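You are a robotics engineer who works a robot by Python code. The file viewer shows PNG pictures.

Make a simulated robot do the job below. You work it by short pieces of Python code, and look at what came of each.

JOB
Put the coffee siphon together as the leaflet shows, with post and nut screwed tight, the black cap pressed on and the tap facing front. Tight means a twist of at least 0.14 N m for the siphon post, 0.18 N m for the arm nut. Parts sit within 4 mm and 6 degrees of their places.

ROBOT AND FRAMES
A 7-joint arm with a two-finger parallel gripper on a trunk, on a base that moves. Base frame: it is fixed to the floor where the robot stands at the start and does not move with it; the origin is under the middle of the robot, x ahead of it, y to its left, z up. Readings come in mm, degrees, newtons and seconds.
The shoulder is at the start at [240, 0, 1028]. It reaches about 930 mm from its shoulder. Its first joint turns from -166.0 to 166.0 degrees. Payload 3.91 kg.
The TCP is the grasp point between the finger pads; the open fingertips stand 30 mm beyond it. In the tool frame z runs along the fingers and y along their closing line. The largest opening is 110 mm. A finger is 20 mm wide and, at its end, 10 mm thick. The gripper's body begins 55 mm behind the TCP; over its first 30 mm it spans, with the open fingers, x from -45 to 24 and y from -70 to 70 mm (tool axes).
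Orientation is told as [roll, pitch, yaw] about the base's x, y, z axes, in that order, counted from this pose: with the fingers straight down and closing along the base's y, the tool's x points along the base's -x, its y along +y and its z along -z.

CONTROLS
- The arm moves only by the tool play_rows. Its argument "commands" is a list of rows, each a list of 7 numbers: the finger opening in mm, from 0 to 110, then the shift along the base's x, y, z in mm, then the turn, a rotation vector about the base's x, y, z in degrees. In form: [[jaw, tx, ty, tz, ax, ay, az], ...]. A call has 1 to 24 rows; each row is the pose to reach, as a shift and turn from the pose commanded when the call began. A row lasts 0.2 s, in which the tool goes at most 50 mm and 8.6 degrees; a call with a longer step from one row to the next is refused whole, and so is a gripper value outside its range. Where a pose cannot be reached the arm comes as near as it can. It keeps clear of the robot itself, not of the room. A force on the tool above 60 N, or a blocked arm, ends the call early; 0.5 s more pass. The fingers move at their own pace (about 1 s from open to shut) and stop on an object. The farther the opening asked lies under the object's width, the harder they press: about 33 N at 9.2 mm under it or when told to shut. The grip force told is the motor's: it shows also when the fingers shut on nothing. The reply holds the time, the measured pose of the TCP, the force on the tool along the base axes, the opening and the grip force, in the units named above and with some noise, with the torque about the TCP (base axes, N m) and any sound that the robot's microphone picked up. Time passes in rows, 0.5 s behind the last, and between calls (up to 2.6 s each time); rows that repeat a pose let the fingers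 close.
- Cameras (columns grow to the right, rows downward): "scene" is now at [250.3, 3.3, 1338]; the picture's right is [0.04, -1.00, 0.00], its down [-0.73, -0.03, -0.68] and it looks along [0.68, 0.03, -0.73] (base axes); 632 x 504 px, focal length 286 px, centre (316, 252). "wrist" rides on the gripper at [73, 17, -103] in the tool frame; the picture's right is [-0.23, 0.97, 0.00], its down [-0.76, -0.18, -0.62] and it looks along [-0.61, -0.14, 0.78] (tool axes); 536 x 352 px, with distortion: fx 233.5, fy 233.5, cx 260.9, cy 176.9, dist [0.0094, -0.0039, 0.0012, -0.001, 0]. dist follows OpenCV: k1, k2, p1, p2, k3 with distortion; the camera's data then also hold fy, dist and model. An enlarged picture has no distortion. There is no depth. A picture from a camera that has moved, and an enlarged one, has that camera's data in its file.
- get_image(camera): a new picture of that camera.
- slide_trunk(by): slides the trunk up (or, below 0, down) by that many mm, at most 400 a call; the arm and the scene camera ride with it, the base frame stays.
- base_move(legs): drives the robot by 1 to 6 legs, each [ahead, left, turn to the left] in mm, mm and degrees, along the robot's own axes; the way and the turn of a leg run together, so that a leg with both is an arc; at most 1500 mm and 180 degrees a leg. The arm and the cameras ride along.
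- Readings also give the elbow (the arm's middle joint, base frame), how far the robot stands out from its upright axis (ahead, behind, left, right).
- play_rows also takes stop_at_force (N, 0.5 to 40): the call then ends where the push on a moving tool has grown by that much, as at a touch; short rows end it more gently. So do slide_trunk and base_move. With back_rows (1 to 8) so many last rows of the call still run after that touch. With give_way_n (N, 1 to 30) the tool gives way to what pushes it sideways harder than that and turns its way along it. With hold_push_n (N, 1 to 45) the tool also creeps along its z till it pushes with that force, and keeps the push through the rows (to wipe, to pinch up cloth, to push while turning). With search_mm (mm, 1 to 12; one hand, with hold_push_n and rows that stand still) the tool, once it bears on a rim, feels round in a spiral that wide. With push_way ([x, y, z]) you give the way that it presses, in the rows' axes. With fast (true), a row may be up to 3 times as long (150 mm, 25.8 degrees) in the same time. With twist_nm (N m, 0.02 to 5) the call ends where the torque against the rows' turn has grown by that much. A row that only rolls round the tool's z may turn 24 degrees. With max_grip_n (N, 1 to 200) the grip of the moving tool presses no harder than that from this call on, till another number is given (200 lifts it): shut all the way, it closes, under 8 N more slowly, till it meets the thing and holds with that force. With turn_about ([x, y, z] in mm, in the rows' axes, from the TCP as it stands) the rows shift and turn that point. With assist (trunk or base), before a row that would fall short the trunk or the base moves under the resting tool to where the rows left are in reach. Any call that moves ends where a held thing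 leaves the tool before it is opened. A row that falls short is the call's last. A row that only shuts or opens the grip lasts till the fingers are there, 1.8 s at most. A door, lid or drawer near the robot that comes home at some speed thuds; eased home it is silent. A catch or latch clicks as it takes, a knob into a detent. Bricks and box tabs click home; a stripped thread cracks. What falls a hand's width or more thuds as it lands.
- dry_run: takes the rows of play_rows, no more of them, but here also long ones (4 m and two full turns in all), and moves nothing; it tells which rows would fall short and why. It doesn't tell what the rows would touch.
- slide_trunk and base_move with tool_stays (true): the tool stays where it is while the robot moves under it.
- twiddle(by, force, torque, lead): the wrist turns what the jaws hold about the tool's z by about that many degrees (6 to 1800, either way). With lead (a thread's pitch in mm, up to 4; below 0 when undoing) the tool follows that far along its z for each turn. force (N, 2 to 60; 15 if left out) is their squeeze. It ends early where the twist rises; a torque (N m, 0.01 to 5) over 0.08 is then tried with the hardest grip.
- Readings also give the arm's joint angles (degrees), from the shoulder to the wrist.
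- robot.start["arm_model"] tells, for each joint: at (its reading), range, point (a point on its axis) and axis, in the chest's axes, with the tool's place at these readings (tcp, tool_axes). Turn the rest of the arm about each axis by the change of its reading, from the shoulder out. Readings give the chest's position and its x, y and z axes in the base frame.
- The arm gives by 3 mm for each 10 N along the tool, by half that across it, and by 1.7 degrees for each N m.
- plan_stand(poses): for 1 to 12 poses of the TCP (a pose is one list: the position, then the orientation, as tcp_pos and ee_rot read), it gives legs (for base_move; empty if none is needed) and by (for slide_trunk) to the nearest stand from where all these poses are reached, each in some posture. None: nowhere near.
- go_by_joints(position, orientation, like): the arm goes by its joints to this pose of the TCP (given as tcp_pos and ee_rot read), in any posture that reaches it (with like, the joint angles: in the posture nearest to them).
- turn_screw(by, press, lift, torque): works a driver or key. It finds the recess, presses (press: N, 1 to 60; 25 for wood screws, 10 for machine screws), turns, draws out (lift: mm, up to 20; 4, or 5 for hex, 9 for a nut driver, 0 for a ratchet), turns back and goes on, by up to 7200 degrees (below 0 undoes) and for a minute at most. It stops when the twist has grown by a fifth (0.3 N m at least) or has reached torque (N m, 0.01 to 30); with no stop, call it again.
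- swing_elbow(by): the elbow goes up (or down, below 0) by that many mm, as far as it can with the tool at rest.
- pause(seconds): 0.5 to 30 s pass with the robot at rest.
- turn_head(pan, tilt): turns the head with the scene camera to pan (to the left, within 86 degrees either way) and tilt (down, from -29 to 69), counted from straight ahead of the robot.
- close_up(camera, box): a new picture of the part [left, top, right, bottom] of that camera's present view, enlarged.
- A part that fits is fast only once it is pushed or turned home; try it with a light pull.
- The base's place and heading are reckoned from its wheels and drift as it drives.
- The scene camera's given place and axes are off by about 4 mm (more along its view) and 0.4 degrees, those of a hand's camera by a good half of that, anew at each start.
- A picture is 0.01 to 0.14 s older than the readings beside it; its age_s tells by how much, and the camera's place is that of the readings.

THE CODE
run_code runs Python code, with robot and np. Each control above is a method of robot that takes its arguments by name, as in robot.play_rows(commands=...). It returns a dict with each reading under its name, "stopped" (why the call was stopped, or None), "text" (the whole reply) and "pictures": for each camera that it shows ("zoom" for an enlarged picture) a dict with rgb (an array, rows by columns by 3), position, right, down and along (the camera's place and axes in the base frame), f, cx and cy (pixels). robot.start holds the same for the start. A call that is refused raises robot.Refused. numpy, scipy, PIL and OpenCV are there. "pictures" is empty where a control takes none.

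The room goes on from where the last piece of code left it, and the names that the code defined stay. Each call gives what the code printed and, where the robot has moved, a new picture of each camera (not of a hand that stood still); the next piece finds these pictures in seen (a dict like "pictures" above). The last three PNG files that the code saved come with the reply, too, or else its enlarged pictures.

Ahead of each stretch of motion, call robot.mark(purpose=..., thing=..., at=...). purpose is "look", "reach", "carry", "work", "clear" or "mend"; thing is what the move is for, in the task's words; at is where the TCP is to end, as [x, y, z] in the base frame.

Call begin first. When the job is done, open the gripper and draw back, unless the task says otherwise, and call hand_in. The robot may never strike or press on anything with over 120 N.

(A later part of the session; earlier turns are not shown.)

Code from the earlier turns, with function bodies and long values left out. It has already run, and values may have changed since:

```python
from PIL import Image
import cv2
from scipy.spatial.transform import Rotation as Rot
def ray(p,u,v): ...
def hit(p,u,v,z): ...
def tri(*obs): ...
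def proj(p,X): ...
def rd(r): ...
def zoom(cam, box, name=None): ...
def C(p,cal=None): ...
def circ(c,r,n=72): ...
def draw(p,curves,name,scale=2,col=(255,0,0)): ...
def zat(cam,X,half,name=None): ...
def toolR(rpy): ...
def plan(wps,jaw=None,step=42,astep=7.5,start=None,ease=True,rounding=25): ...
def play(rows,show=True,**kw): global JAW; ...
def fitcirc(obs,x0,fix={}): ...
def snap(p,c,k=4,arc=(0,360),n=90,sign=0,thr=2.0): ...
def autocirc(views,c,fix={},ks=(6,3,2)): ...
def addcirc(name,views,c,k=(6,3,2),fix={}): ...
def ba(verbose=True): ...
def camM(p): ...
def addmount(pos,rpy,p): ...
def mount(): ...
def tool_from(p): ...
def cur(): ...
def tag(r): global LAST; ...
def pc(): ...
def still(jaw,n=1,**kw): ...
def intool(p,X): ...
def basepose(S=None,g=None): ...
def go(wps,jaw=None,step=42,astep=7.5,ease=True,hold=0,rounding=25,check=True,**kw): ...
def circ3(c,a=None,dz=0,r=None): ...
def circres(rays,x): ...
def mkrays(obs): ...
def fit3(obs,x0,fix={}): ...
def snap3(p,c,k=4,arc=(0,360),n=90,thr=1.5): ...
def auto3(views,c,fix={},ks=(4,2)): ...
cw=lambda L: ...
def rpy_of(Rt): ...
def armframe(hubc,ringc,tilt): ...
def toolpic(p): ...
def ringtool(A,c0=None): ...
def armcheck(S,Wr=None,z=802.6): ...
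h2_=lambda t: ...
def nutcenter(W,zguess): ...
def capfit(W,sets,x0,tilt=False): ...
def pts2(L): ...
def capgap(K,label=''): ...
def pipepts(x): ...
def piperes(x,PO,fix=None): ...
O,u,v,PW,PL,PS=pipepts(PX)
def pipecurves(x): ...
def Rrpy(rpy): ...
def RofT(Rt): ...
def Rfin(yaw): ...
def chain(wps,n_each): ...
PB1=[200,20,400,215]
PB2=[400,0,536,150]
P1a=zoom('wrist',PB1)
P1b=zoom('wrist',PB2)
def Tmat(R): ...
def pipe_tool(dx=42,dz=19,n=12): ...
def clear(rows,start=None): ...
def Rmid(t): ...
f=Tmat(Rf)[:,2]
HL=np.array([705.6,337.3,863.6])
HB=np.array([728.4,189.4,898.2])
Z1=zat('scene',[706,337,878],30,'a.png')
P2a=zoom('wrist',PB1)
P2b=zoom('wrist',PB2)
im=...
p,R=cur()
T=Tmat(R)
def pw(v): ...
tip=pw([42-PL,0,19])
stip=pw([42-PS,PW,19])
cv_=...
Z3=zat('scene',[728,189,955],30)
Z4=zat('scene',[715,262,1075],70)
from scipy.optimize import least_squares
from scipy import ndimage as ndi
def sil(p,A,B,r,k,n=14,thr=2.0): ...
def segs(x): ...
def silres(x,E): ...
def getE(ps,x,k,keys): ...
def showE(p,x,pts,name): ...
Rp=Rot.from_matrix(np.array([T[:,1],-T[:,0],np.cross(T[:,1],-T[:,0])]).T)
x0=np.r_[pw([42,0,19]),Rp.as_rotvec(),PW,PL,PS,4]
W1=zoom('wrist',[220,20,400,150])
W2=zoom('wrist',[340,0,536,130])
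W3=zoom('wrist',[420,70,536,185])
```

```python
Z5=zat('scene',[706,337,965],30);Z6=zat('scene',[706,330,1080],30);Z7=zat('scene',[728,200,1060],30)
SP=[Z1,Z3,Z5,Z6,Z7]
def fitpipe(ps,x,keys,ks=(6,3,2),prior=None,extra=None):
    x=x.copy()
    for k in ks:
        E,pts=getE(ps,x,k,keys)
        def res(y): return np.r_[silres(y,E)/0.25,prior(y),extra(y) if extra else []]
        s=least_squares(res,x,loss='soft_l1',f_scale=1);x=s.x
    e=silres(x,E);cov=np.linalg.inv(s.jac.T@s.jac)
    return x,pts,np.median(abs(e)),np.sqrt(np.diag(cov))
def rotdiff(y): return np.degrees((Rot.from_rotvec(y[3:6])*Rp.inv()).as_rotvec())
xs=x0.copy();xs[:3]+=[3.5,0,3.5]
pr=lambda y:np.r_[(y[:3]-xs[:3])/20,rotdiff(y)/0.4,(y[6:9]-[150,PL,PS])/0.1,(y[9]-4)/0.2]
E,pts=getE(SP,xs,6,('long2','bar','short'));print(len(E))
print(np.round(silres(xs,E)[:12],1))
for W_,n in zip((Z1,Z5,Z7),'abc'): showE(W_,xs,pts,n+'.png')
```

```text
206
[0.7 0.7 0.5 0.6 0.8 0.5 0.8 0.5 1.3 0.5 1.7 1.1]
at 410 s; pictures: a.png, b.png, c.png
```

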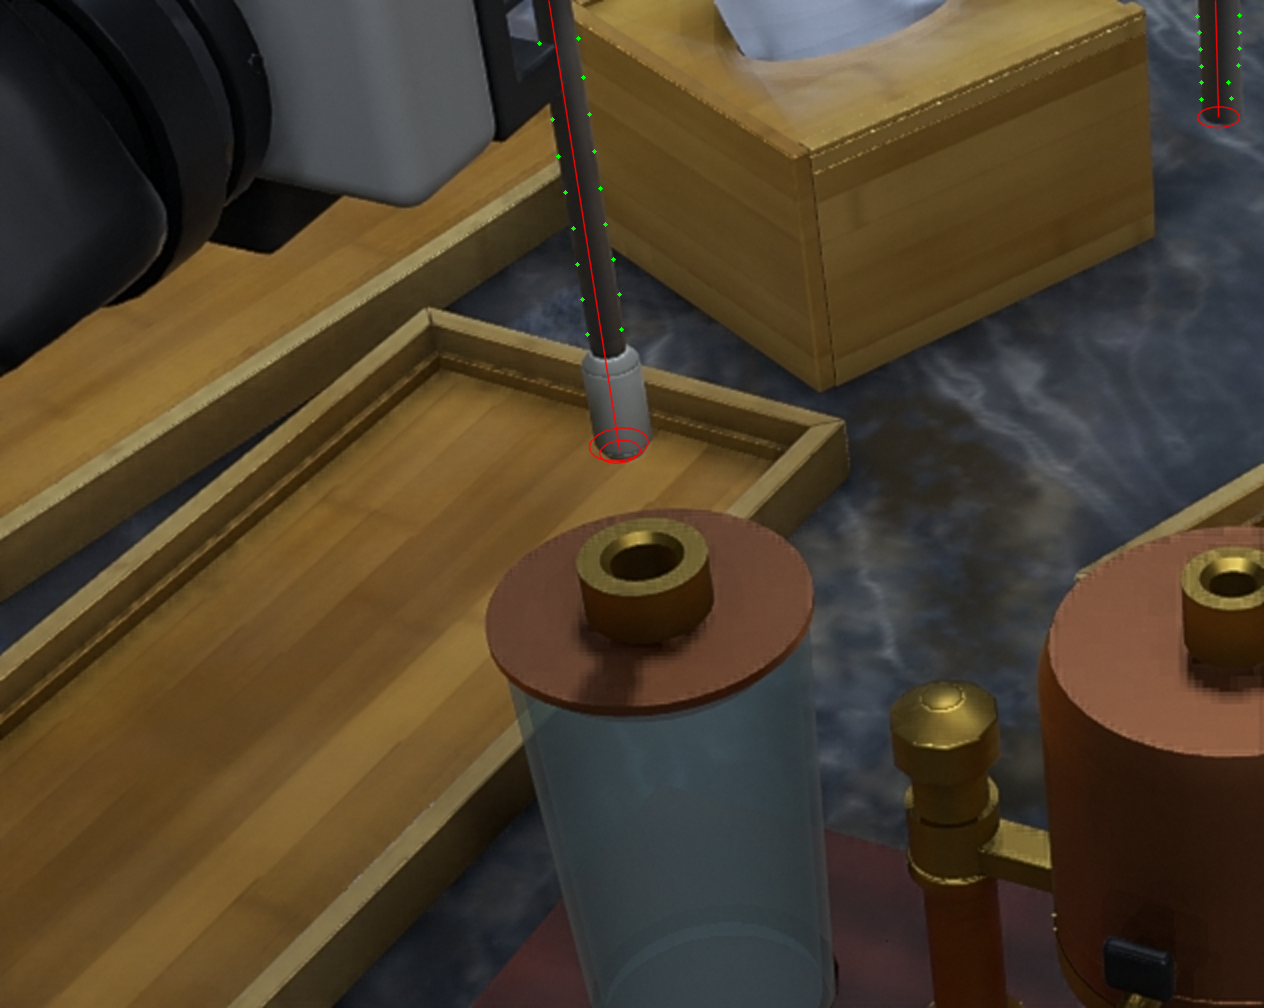

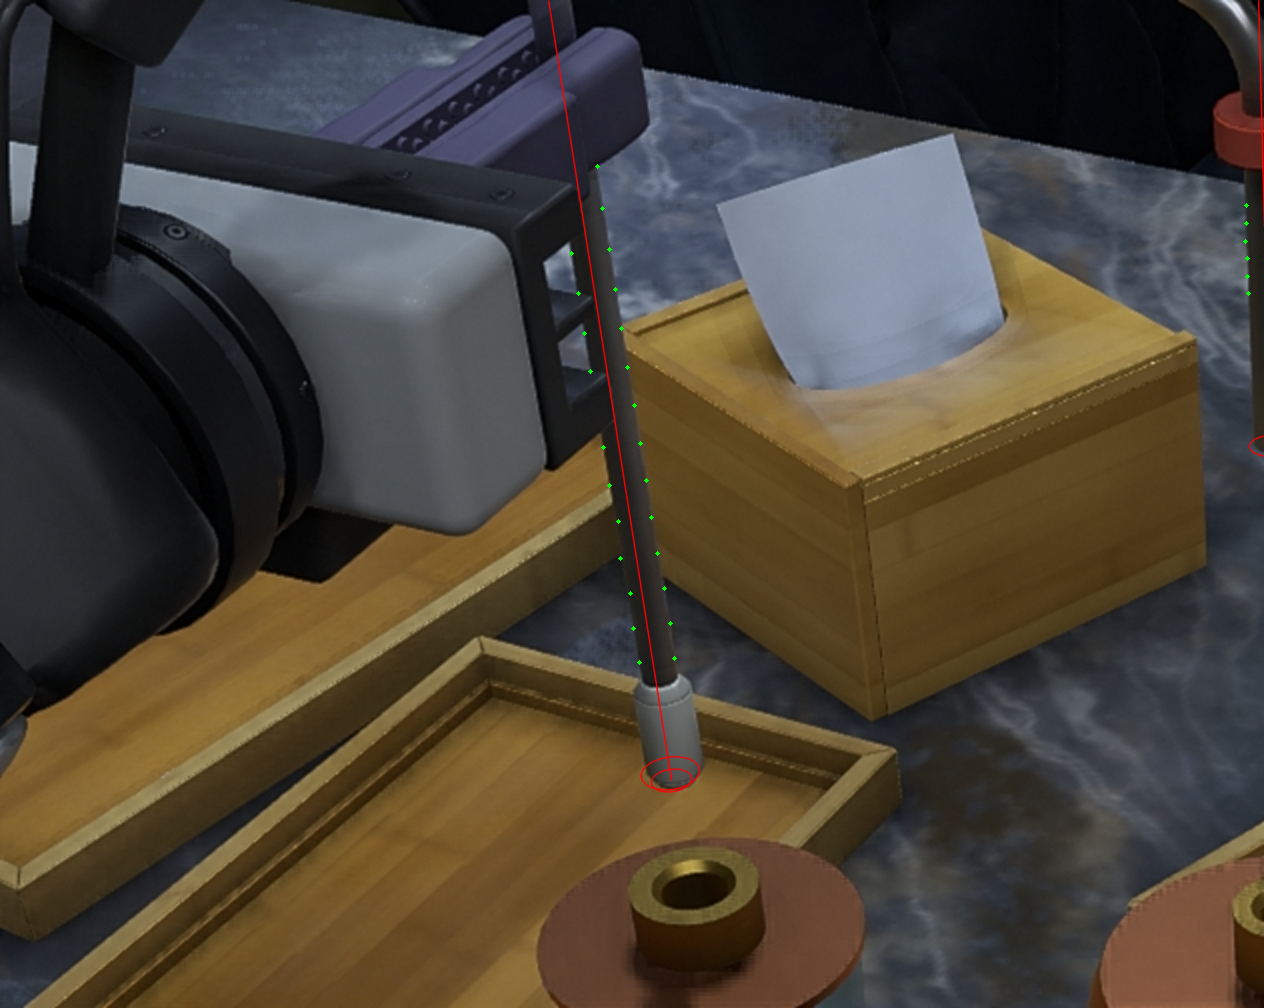

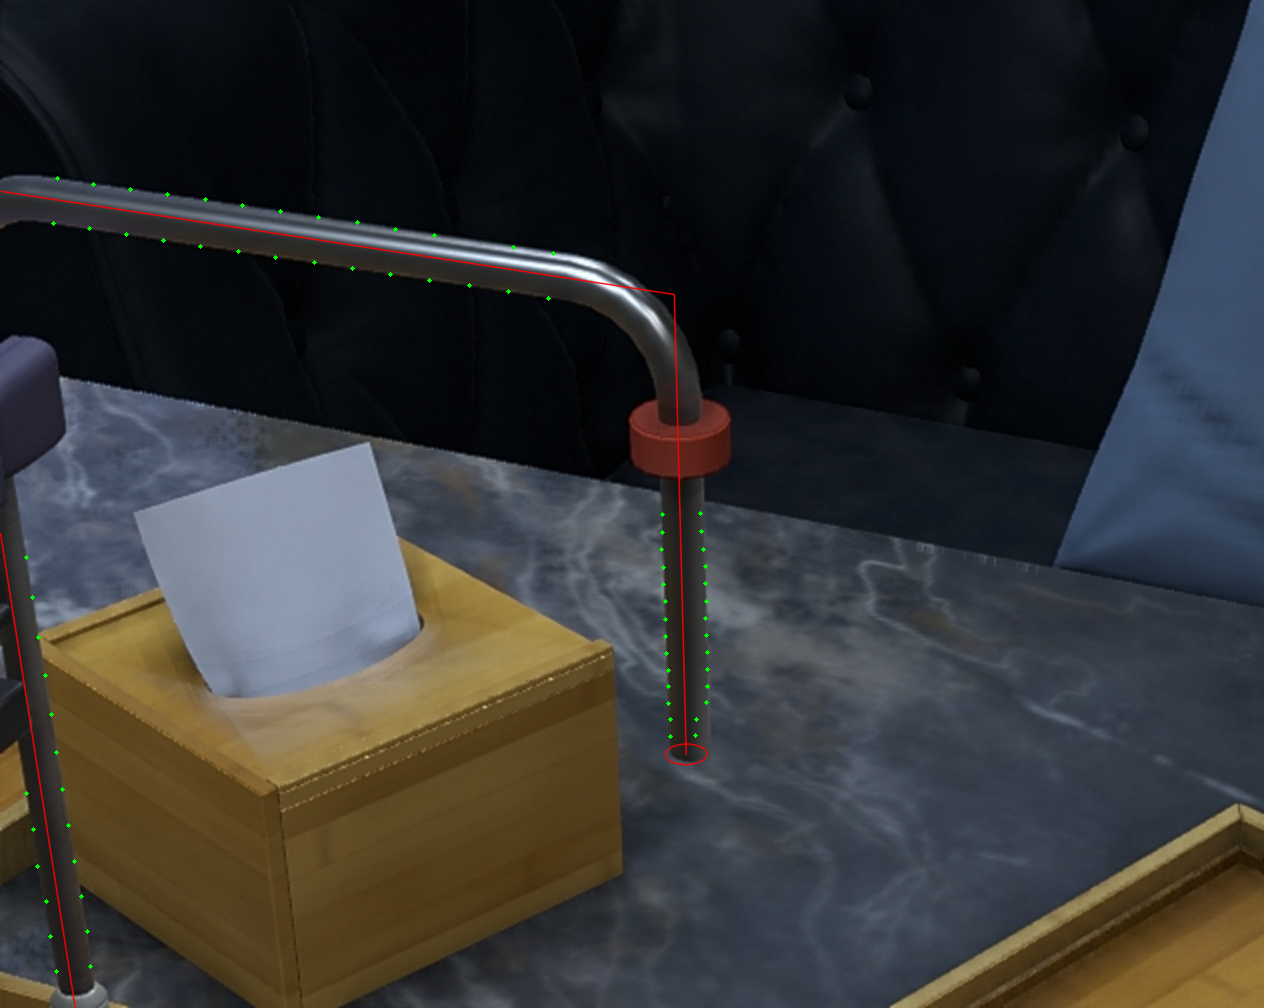

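```python
def tipres(y,p,uv,which):
    O,u,v,W,L,S=pipepts(y);P=O+L*v if which=='l' else O+W*u+S*v
    o,d=ray(C(p),h2_(uv[0]),h2_(uv[1]));return np.cross(P-o,d)/0.3
# wrist fit
prw=lambda y:np.r_[(y[:3]-x0[:3])/3,rotdiff(y)/0.7,(y[6:9]-[150,PL,PS])/[0.1,0.1,1],(y[9]-4)/0.2]
xw=x0.copy();xw[:3]+=0.7*f
xw,ptw,e,sd=fitpipe([W1,W2,W3],xw,('long','bar','short'),ks=(8,5,3),prior=prw,extra=lambda y:tipres(y,W3,(853,577),'s'))
print('wrist',xw,e,sd,rotdiff(xw));O,u,v,W,L,S=pipepts(xw)
print('in tool',T.T@(O-p),T.T@(O+L*v-p),T.T@(O+W*u+S*v-p))
for zs in (None,0,1.5):
    pr=lambda y:np.r_[(y[:3]-xs[:3])/20,(rotdiff(y)-rotdiff(xw))/0.3,(y[6:9]-[150,PL,PS])/[0.1,1,1],(y[9]-4)/0.2,[] if zs is None else [(y[2]-xw[2]-zs)/0.05]]
    xf,pts,e,sd=fitpipe(SP,xs,('long2','bar','short'),ks=(5,3,2),prior=pr,extra=lambda y:np.r_[tipres(y,Z1,(622.5,448),'l'),tipres(y,Z1,(1221,114),'s')])
    O,u,v,W,L,S=pipepts(xf);print(zs,xf,round(e,2),sd[:3],rotdiff(xf),'\n  long',O+L*v,'short',O+W*u+S*v)
hl=autocirc([(Z1,(0,360))],[*HL,15],fix={2:863.6},ks=(4,2,2));print(hl)
hb=autocirc([(Z3,(0,360))],[*HB,11],fix={2:898.2},ks=(4,2,2));print(hb)
showE(W1,xw,ptw,'a.png');showE(W3,xw,ptw,'b.png')
```

```text
wrist [ 702.73  338.99 1098.58   -1.29    1.09   -1.1   150.    208.65   92.28    3.86] 0.09407753883554015 [1.14 0.41 0.35 0.01 0.01 0.01 0.1  0.1  0.44 0.03] [-0.36  0.13  0.44]
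in tool [42.09 -0.55 19.43] [-166.56    0.7    18.78] [-49.29 149.99  20.28]
None [ 705.59  338.03 1101.75   -1.28    1.09   -1.1   150.    208.08   92.11    3.88] 0.1 [0.88 0.81 0.49] [-0.05 -0.4   0.24] 
  long [706.24 337.06 893.67] short [ 728.97  189.39 1010.4 ]
0 [ 711.37  343.47 1098.6    -1.28    1.08   -1.09  151.12  210.24   93.56    3.93] 0.1 [0.26 0.29 0.06] [ 0.05 -0.4   0.79] 
  long [712.03 342.83 888.35] short [ 736.35  194.1  1005.57]
1.5 [ 708.43  340.63 1100.09   -1.28    1.08   -1.09  150.2   209.09   93.02    3.9 ] 0.1 [0.24 0.25 0.05] [ 0.05 -0.42  0.78] 
  long [709.18 340.02 891.  ] short [ 733.29  192.17 1007.59]
(array([705.89, 336.55, 863.6 ,  15.03]), 0.11, [90])
(array([728.63, 189.25, 898.2 ,  11.04]), 0.2, [88])
at 410 s; pictures: a.png, b.png
```

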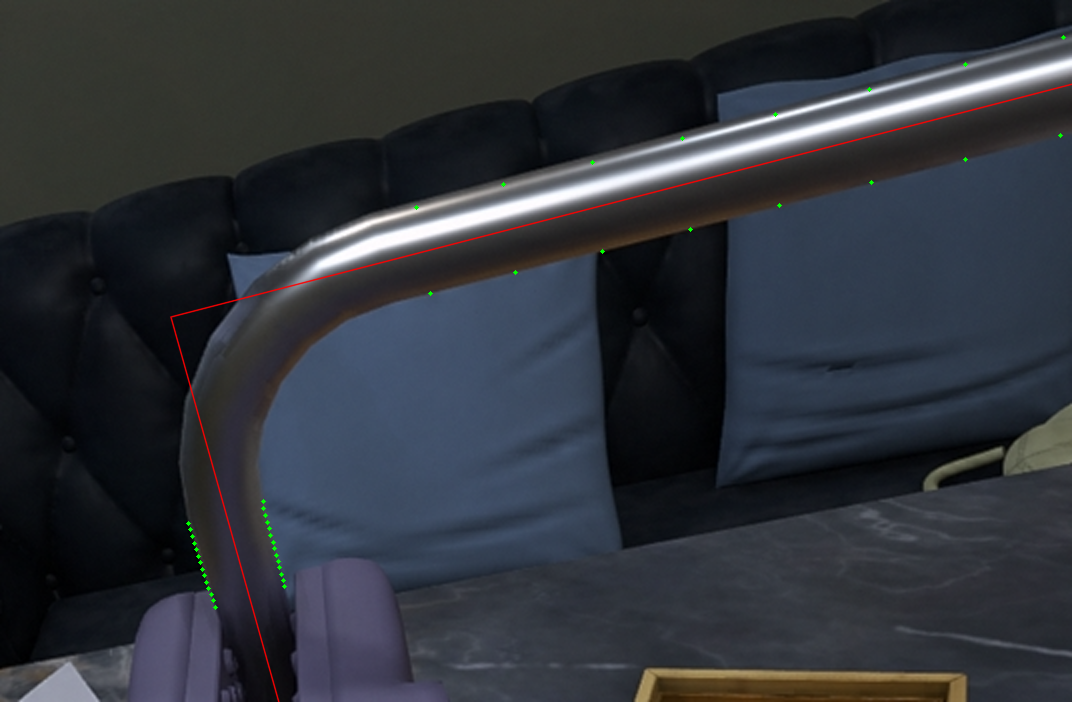

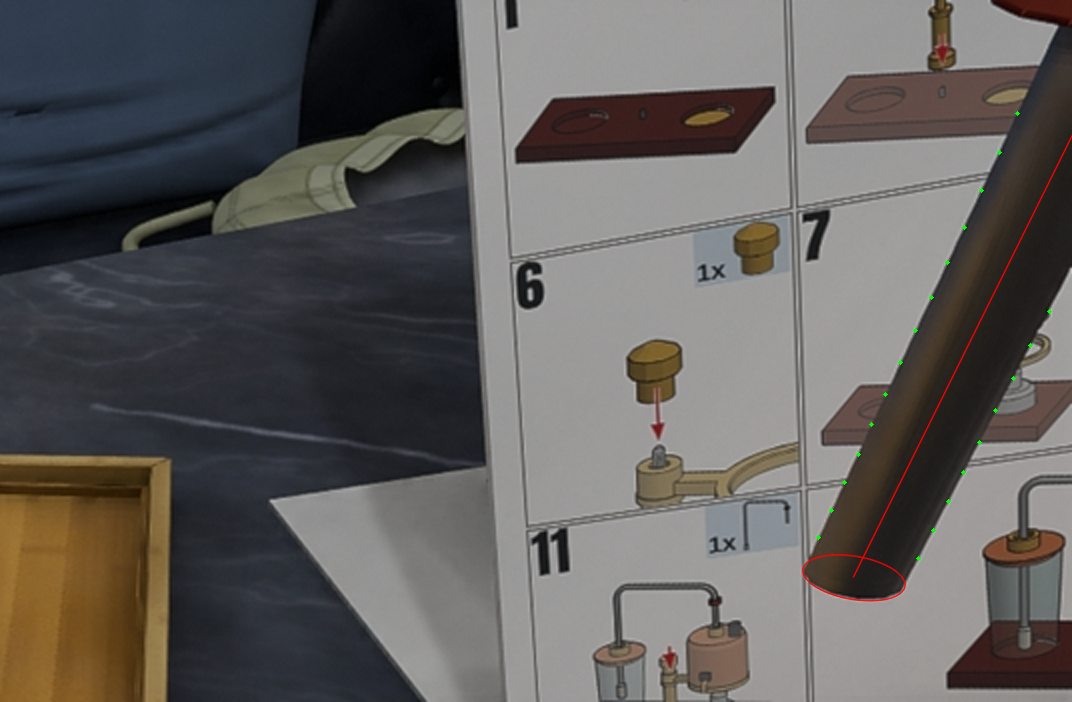

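```python
rows=[[0,-0.3*t,-0.4*t,-46*t,0,0,0] for t in np.linspace(0,1,11)[1:]]
r=play(rows,stop_at_force=2.5)
print(r['text'][:300])
Z1=zat('scene',[706,337,878],30,'a.png')
```

```text
t 412.3 pos [ 685.4  332.6 1010.2] rot [  33.5   89.8 -137.9] F [-0.1  0.1  0.5] T [ 0.03  0.02 -0.01] w 6.7 g 33.0 stop None
   q [-110.    92.8   93.5   97.1  137.9   -5.8  -50.2] elbow [141.2, 185.7, 1029.7] chest [130.7, -164.5, 1017.2] base [-7.5, -162.7, -0.2]
time: 412.3
tcp_pos: [685.4, 332.6, 1010.2]
ee_rot: [33.5, 89.8, -137.9]
contact_force: [-0.1, 0.1, 0.5]
torque: [0.03, 0.02, -0.01]
gripper_width: 6.7
grip_force: 33.0
joint angles: [-110.0, 92.8, 93.5, 97.1, 137.9, -5.8, -50.2]
elbow: [141.2, 185.7, 1029.7]
joints allow a turn about the tool's z o
at 412 s; pictures: scene, wrist, a.png
```

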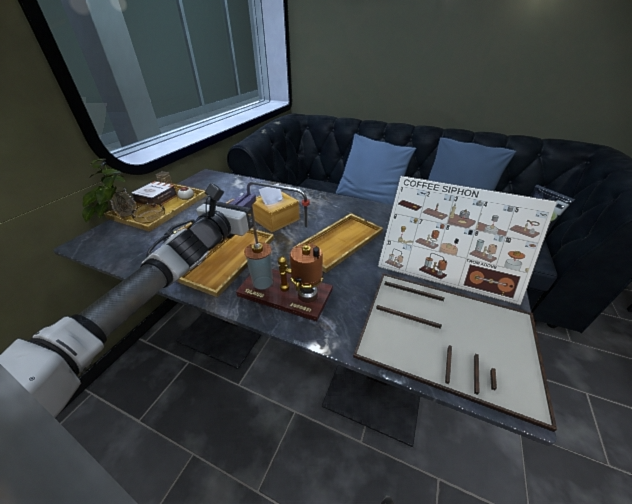

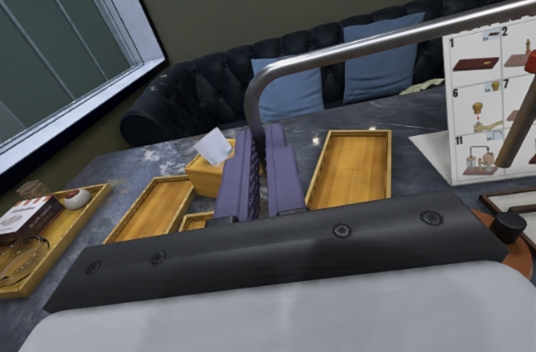

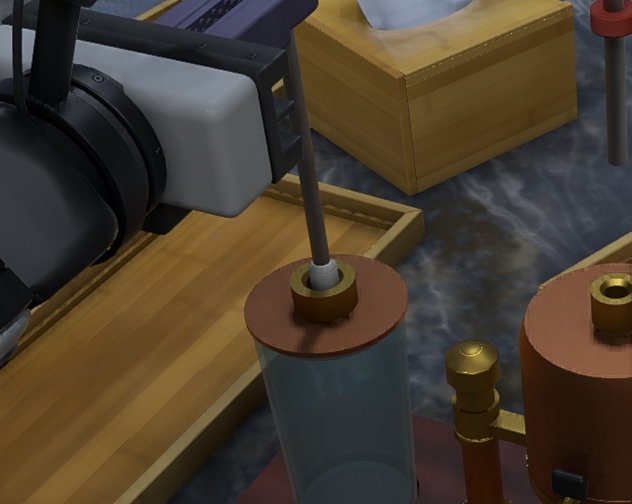

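```python
def measure(zoff,ltip=None,stip=None,keys=('long2','bar','short')):
    global SP,WP
    pass
p1,R1=cur();T1=Tmat(R1)
W1b=zoom('wrist',[220,20,400,150]);W2b=zoom('wrist',[340,0,536,130]);W3b=zoom('wrist',[420,70,536,185])
def moved(x,pa,Ra,pb,Rb):
    y=x.copy();D=Rb*Ra.inv();y[:3]=pb+D.apply(x[:3]-pa);y[3:6]=(D*Rot.from_rotvec(x[3:6])).as_rotvec();return y
xw1=moved(xw,p,R,p1,R1);x01=xw1.copy()
rd_=lambda y,x:np.degrees((Rot.from_rotvec(y[3:6])*Rot.from_rotvec(x[3:6]).inv()).as_rotvec())
prw=lambda y:np.r_[(y[:3]-x01[:3])/1,rd_(y,x01)/1.0,(y[6:9]-x01[6:9])/0.1,(y[9]-x01[9])/0.05]
xw1,ptw,e,sd=fitpipe([W1b,W2b,W3b],xw1,('long','bar','short'),ks=(8,5,3),prior=prw)
print('wrist change',xw1[:3]-x01[:3],rd_(xw1,x01),e)
Z3=zat('scene',[728,189,945],30);Z5=zat('scene',[706,337,935],30);Z6=zat('scene',[706,330,1035],30);Z7=zat('scene',[728,200,1015],30)
SP=[Z1,Z3,Z5,Z6,Z7]
xs=np.r_[705.3,337.6,1055.7,-1.28,1.09,-1.1,150,208.08,92.11,3.88];xs[3:6]=(Rot.from_rotvec(np.radians([-0.05,-0.4,0.24]))*Rp).as_rotvec()
pr=lambda y:np.r_[(y[:3]-xs[:3])/5,rd_(y,xs)/0.3,(y[6:9]-xs[6:9])/0.1,(y[9]-3.88)/0.05]
xf,pts,e,sd=fitpipe(SP,xs,('long2','bar','short'),ks=(5,3,2),prior=pr)
O,u,v,W,L,S=pipepts(xf);print(xf,round(e,2),sd[:3],rotdiff(xf),'\n  long',O+L*v,'short',O+W*u+S*v)
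hl=autocirc([(Z1,(0,360))],[*HL,15],fix={2:863.6},ks=(4,2,2));print(hl)
hb=autocirc([(Z3,(0,360))],[*HB,11],fix={2:898.2},ks=(4,2,2));print(hb)
showE(Z1,xf,pts,'a.png');showE(Z3,xf,pts,'b.png');showE(W3b,xw1,ptw,'c.png')
```

```text
wrist change [-0.16 -0.05 -0.02] [-0.03  0.06  0.12] 0.05754297036103839
[ 706.07  336.16 1054.39   -1.28    1.09   -1.1   150.    208.08   92.11    3.8 ] 0.1 [0.92 0.85 0.59] [-0.15 -0.28  0.01] 
  long [706.3  334.81 846.31] short [728.66 187.26 963.26]
(array([706.21, 336.06, 863.6 ,  15.03]), 0.13, [82])
(array([728.61, 189.34, 898.2 ,  11.09]), 0.15, [89])
at 412 s; pictures: a.png, b.png, c.png
```

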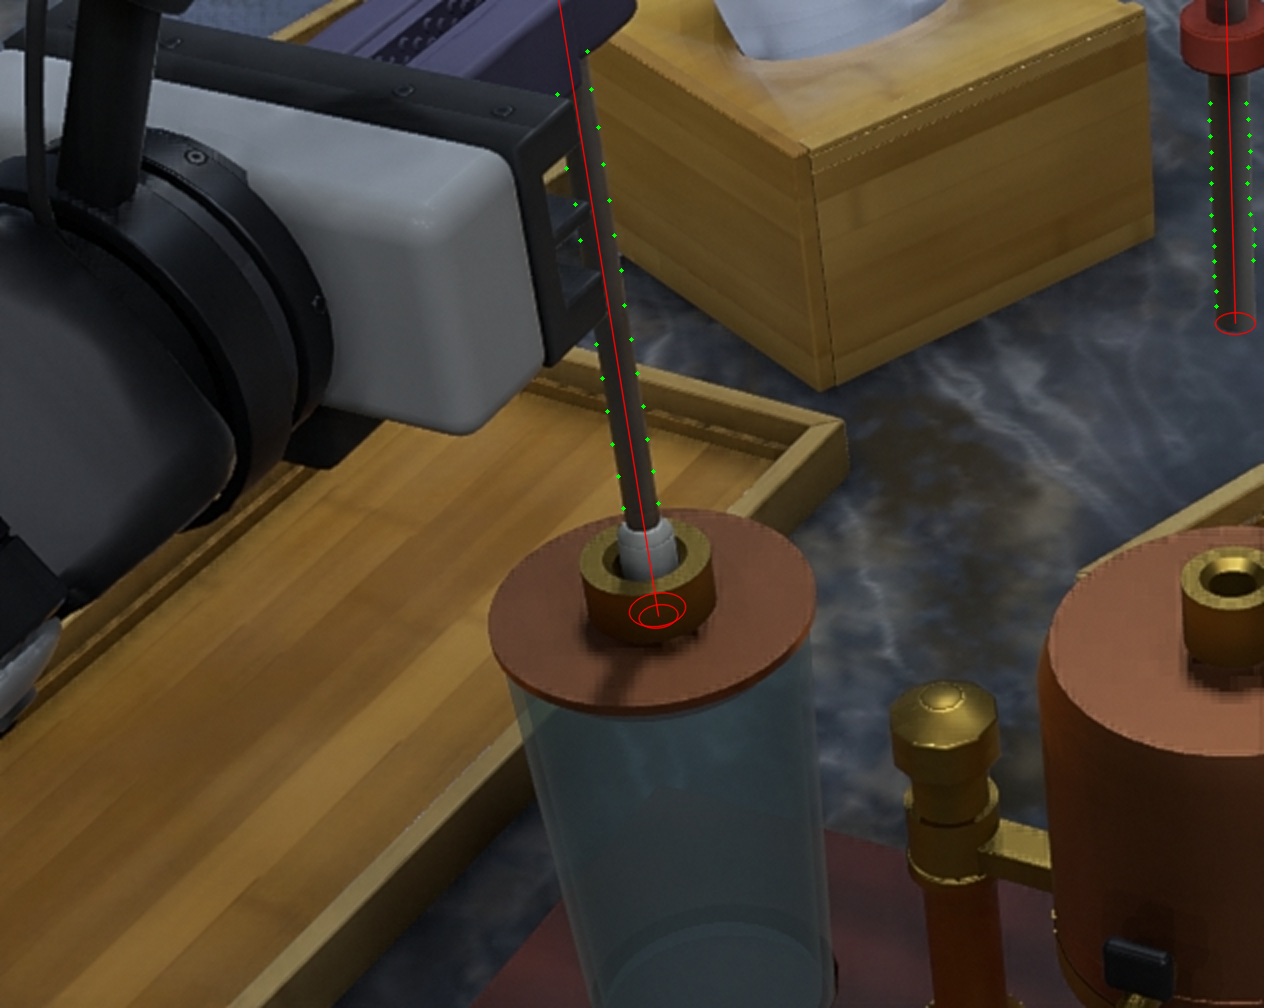

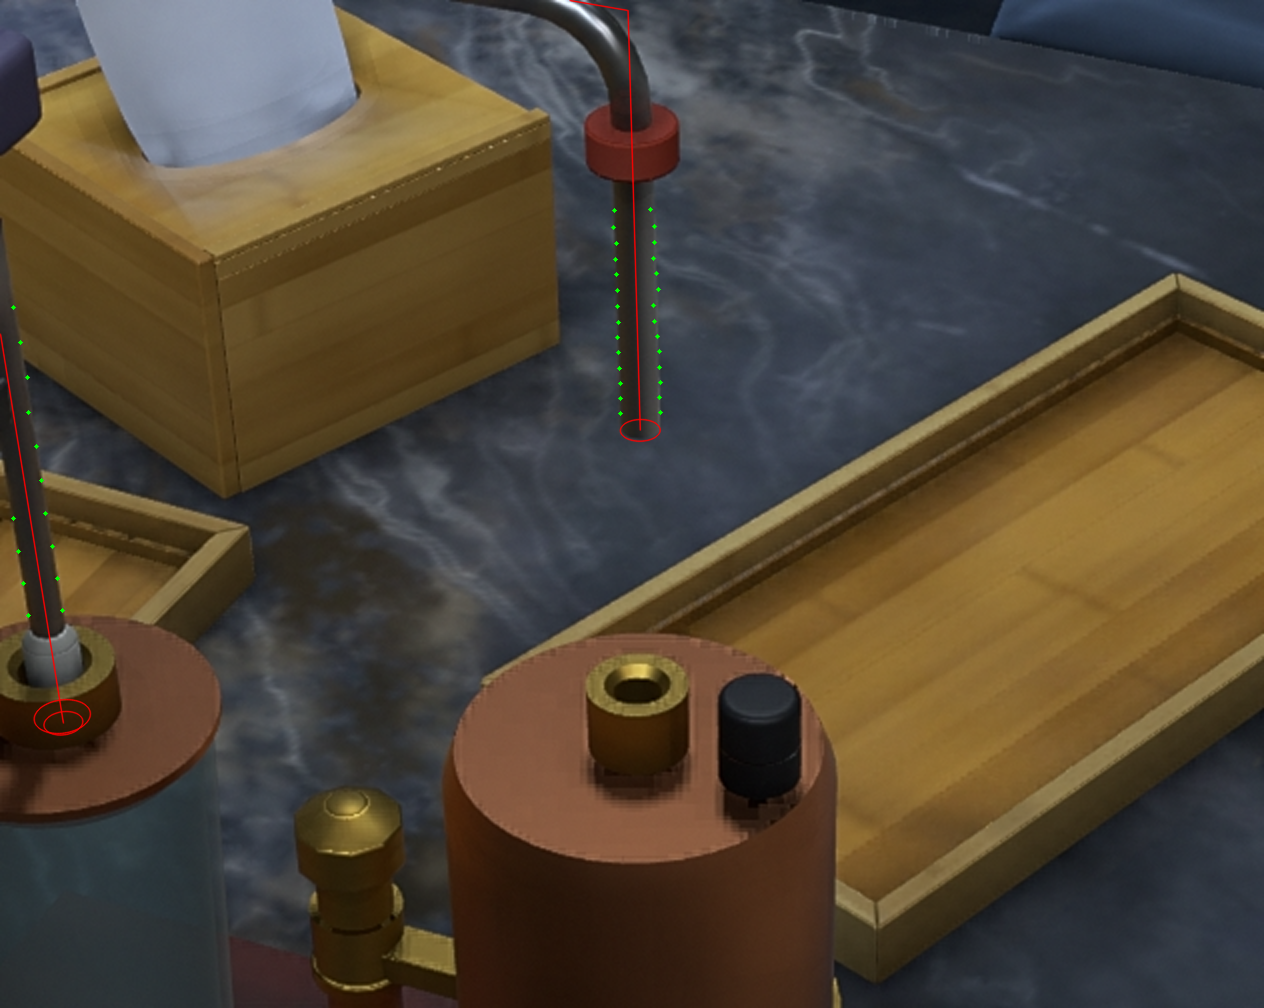

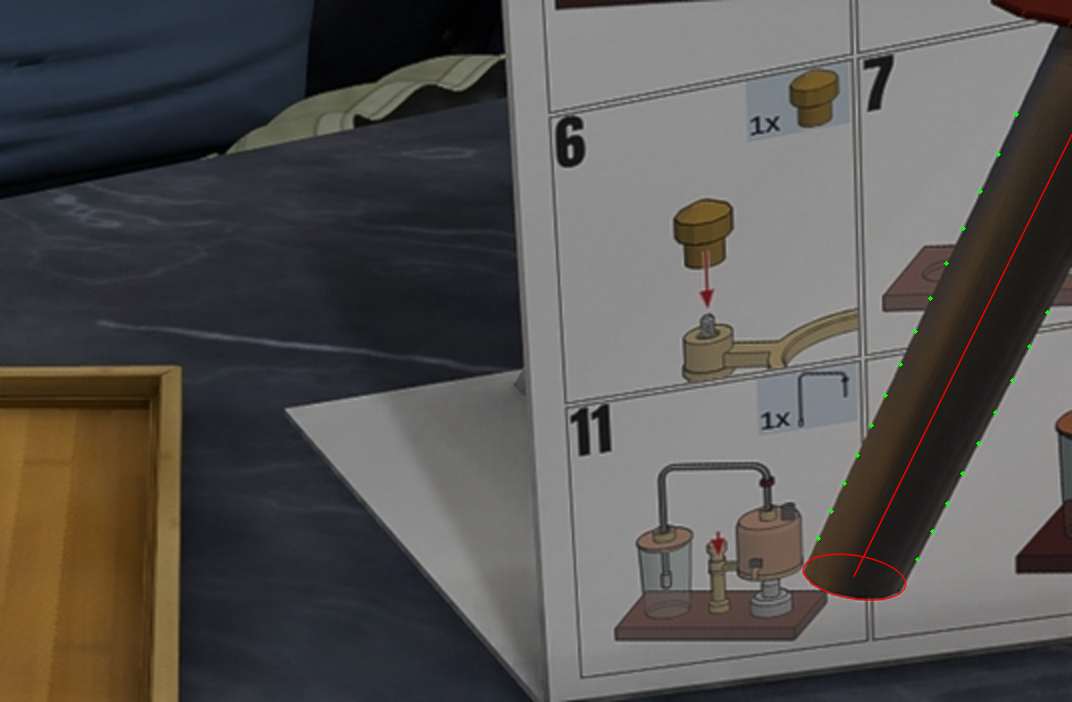

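```python
rows=[[0,-0.2*min(1,2*t),1.9*min(1,2*t),-58*t,0,0,0] for t in np.linspace(0,1,13)[1:]]
r=play(rows,stop_at_force=3)
Z3=zat('scene',[728,189,915],30,'a.png');W3c=zoom('wrist',[440,110,536,210],'b.png')
```

```text
t 415.1 pos [686.3 337.  952.7] rot [  30.7   89.8 -140.7] F [-0.2 -0.6 -0.5] T [0.03 0.05 0.  ] w 6.7 g 33.1 stop None
   q [-109.7   86.    95.6   95.6  139.4   -7.1  -44.7] elbow [144.6, 189.1, 988.6] chest [130.7, -164.4, 1017.2] base [-7.5, -162.7, -0.2]
at 415 s; pictures: scene, wrist, a.png, b.png
```

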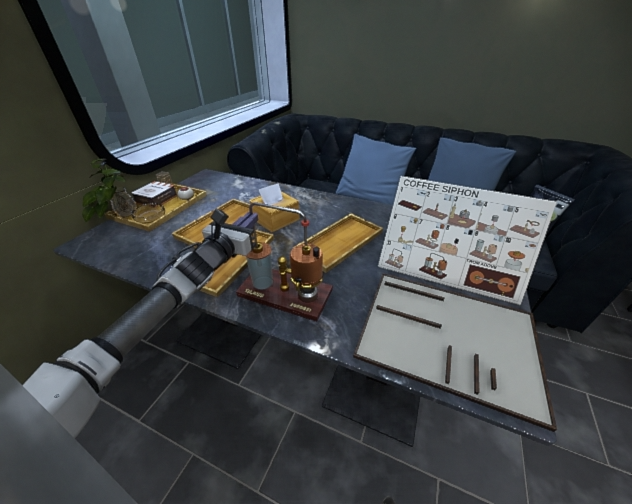

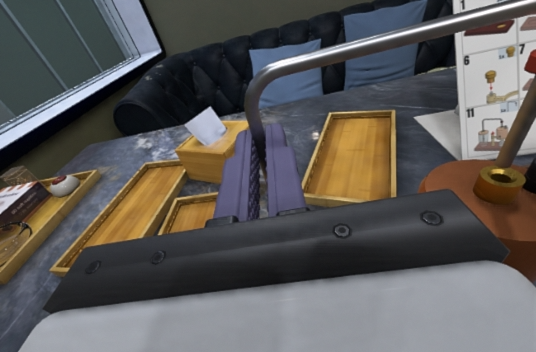

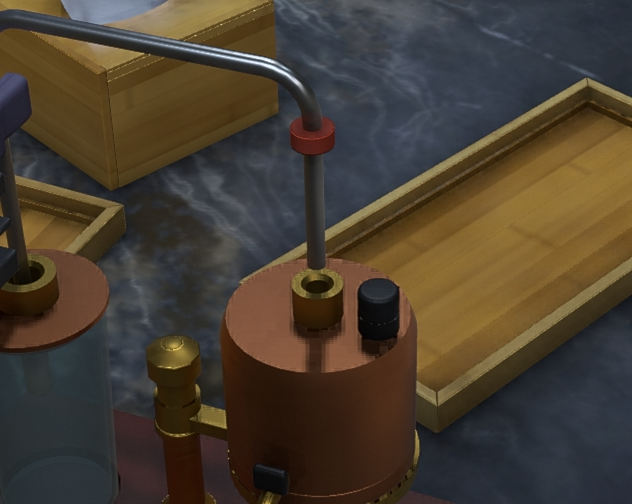

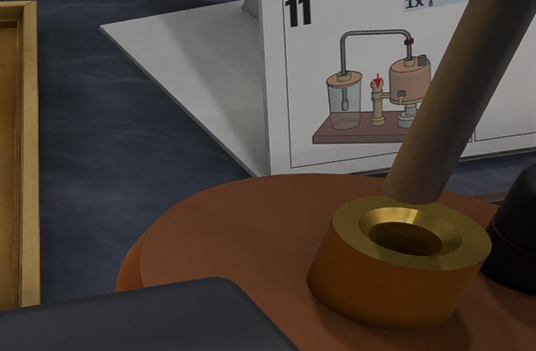

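```python
hb=autocirc([(Z3,(0,360))],[*HB,11],fix={2:898.2},ks=(4,2,2));print(hb)
p2,R2=cur();xw2=moved(xw1,p1,R1,p2,R2);O,u,v,W,L,S=pipepts(xw2);stw=O+W*u+S*v;print('tip wrist frame',stw)
o,d=ray(C(W3c),412,232);print(hit(C(W3c),412,232,898.2))
c0=hit(C(W3c),412,232,897)
hw=autocirc([(W3c,(0,360))],[*c0,11],fix={3:11.05},ks=(10,6,3,2));print(hw)
draw(W3c,[circ(hw[0][:3],11.05),circ(stw,3.86),hw[0][:3],stw],'a.png')
draw(Z3,[circ(hb[0][:3],11.05),hb[0][:3]],'b.png')
im=np.array(Image.open('b.png'))[440:680,500:780];Image.fromarray(cv2.resize(im,None,fx=4,fy=4,interpolation=cv2.INTER_CUBIC)).save('b.png')
```

```text
(array([728.49, 189.31, 898.2 ,  10.99]), 0.21, [89])
tip wrist frame [727.53 190.55 903.6 ]
[722.1  191.22 898.2 ]
(array([726.07, 188.62, 894.86,  11.05]), 0.05, [81])
at 415 s; pictures: a.png, b.png
```

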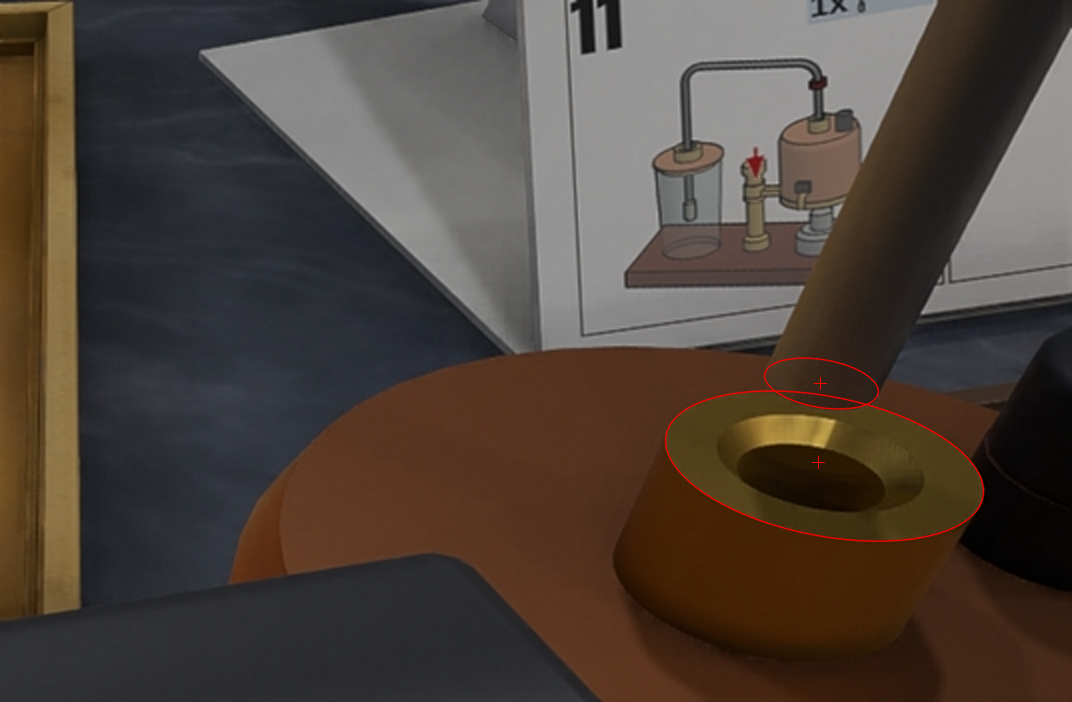

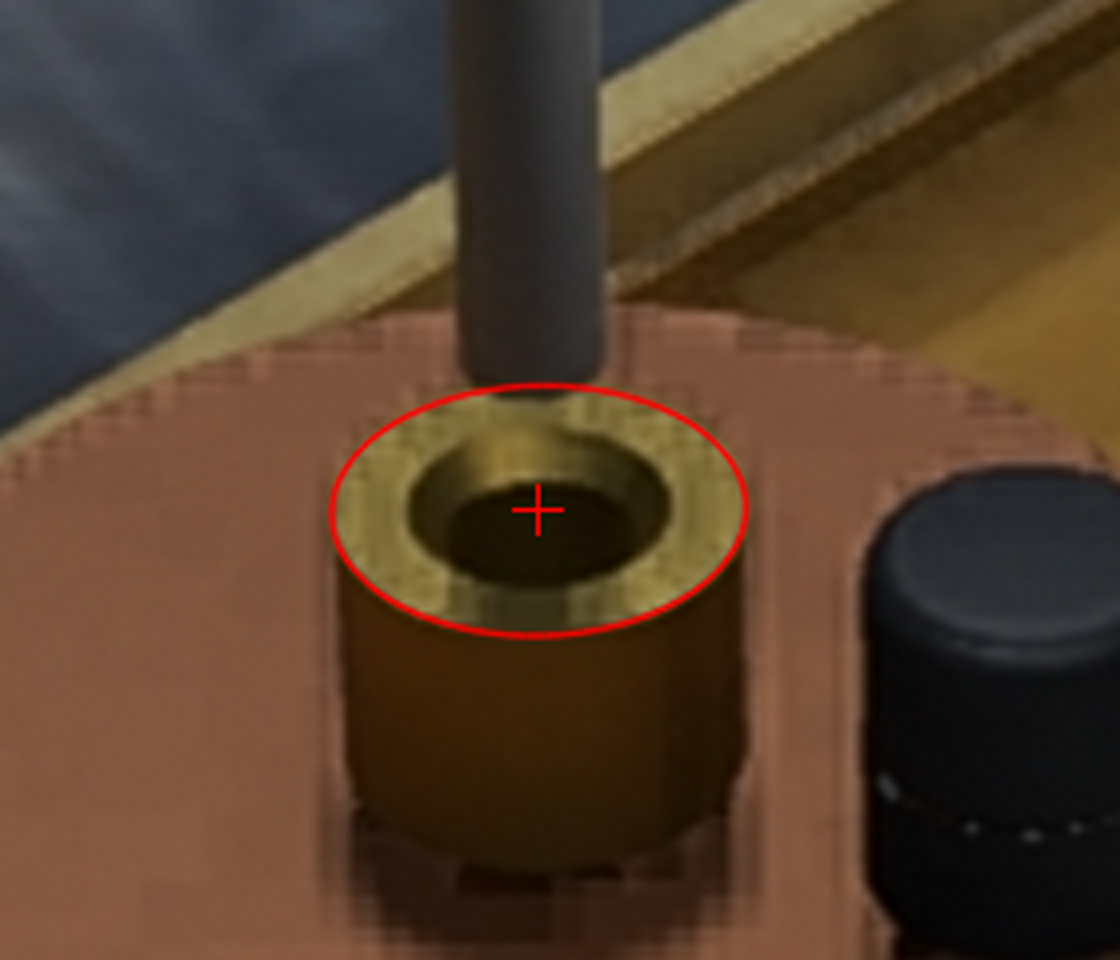

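```python
tu,tv=h2_((533+.5)/4-.5+500),h2_((353+.5)/4-.5+440)
os_,ds_=ray(C(Z3),tu,tv);ow=C(W3c)['position'];dw=(stw-ow)/np.linalg.norm(stw-ow)
def rs(d): return np.r_[np.cross(hb[0][:3]+d-os_,ds_)/0.15,np.cross(hw[0][:3]+d-ow,dw)/0.15,(d-(stw-hw[0][:3]))/2]
s=least_squares(rs,np.zeros(3));print(s.x,s.fun)
# long leg in lid hole
Z1=zat('scene',[706,337,878],30);Z5=zat('scene',[715,270,960],80)
hl=autocirc([(Z1,(180,360))],[706,336.3,863.6,15],fix={2:863.6,3:15.03},ks=(3,2,2));print(hl)
print(O+ (O[2]-860)*v - stw, 'long-short at lid level; holes',hl[0][:3]-hb[0][:3])
Image.fromarray(cv2.resize(Z1['rgb'][200:400,220:420],None,fx=5,fy=5,interpolation=cv2.INTER_CUBIC)).save('a.png')
```

```text
[2.1  1.48 8.33] [ 0.2  -0.64 -0.23  0.29  0.6  -0.22  0.32 -0.23 -0.21]
(array([706.16, 336.14, 863.6 ,  15.03]), 0.1, [90])
[-23.84 147.76 -43.6 ] long-short at lid level; holes [-22.33 146.83 -34.6 ]
at 415 s; pictures: a.png
```

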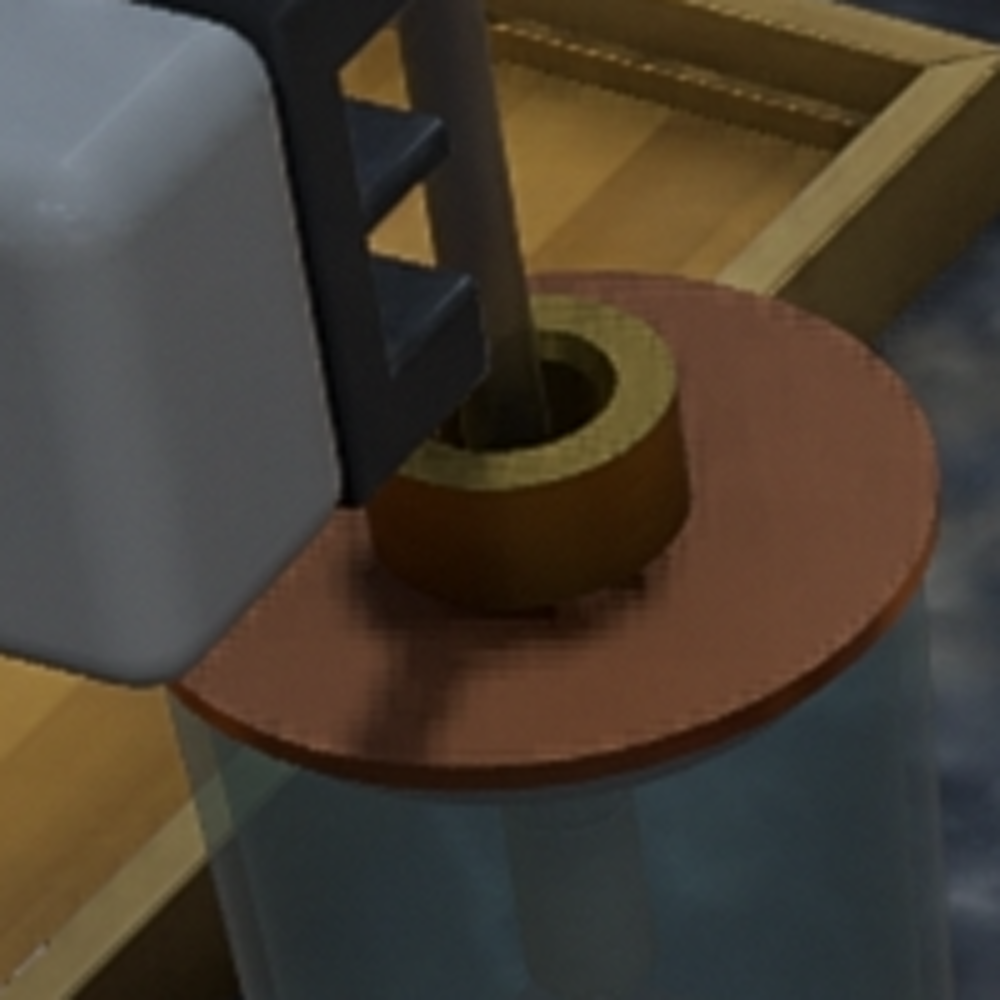

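```python
zs=[1,2,4,6.5,9,12,16]+list(np.arange(21,67,5))+[68,70,72,74]
rows=[[0,-0.8*min(1,z/2),-1.2*min(1,z/2),-float(z),0,0,-0.5*min(1,z/2)] for z in zs]
print(len(rows))
r=play(rows,stop_at_force=4)
print(r['text'][:400])
Z3=zat('scene',[728,189,900],30,'a.png');W3c=zoom('wrist',[420,50,536,170],'b.png')
```

```text
21
t 419.6 pos [683.9 334.5 886.7] rot [  20.1   89.9 -151.9] F [-0.4 -1.   0.5] T [ 0.02 -0.02  0.  ] w 6.7 g 33.3 stop stopped in row 20: the force on the tool changed by as much as was asked; the commanded pose now lies on the row's line, as far along as the tool got
   q [-109.1   79.6  100.2   92.5  136.3  -11.5  -34.9] elbow [147.6, 180.6, 953.2] chest [129.8, -162.8, 1023.4] base [-7.5, -162.7, -0.2]
time: 419.6
tcp_pos: [683.9, 334.5, 886.7]
ee_rot: [20.1, 89.9, -151.9]
contact_force: [-0.4, -1.0, 0.5]
torque: [0.02, -0.02, 0.0]
gripper_width: 6.7
grip_force: 33.3
joint angles: [-109.1, 79.6, 100.2, 92.5, 136.3, -11.5, -34.9]
elbow: [147.6, 180.6, 953.2]
joints allow a turn about the tool's z of: [230.0, -160.0]
trunk travel left (down, up): [-539.0, 144.0]
robot x, y, heading: [-7.5, -162.7,
at 420 s; pictures: scene, wrist, a.png, b.png
```

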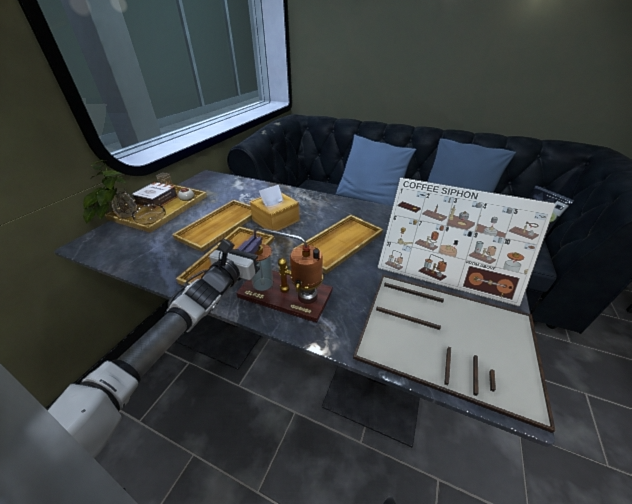

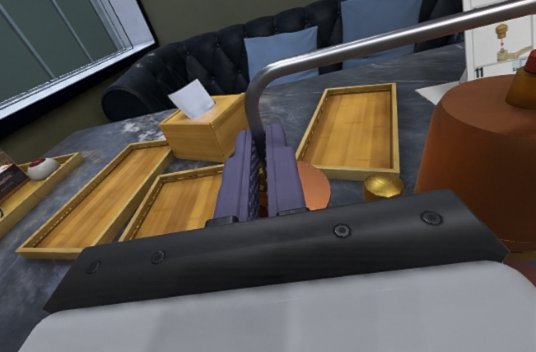

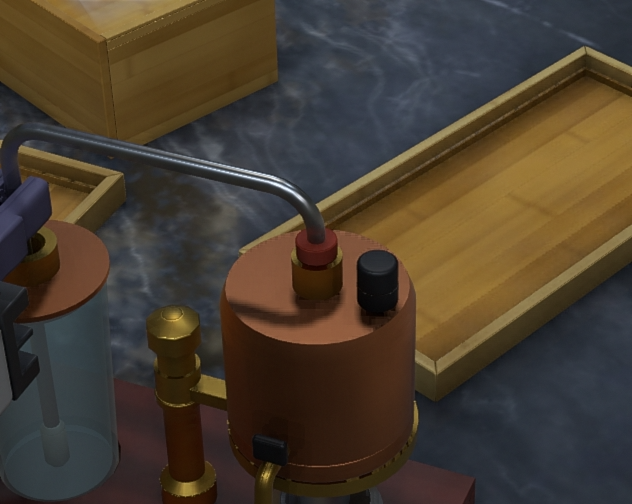

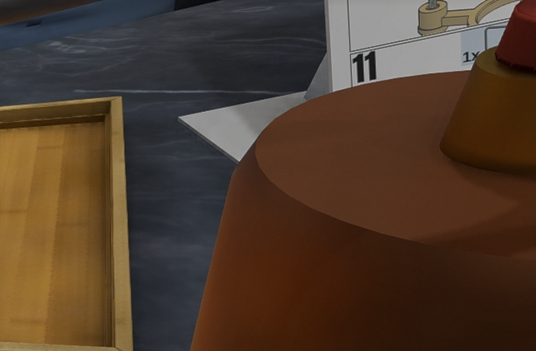

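```python
a=zoom('scene',[385,232,490,315]);Image.fromarray(cv2.resize(a['rgb'],None,fx=2,fy=2,interpolation=cv2.INTER_CUBIC)).save('a.png')
Z3=zat('scene',[728,189,900],30)
Image.fromarray(cv2.resize(Z3['rgb'][180:360,220:440],None,fx=5,fy=5,interpolation=cv2.INTER_CUBIC)).save('b.png')
b=zoom('wrist',[478,55,536,115],'c.png')
```

```text
at 420 s; pictures: a.png, b.png, c.png
```

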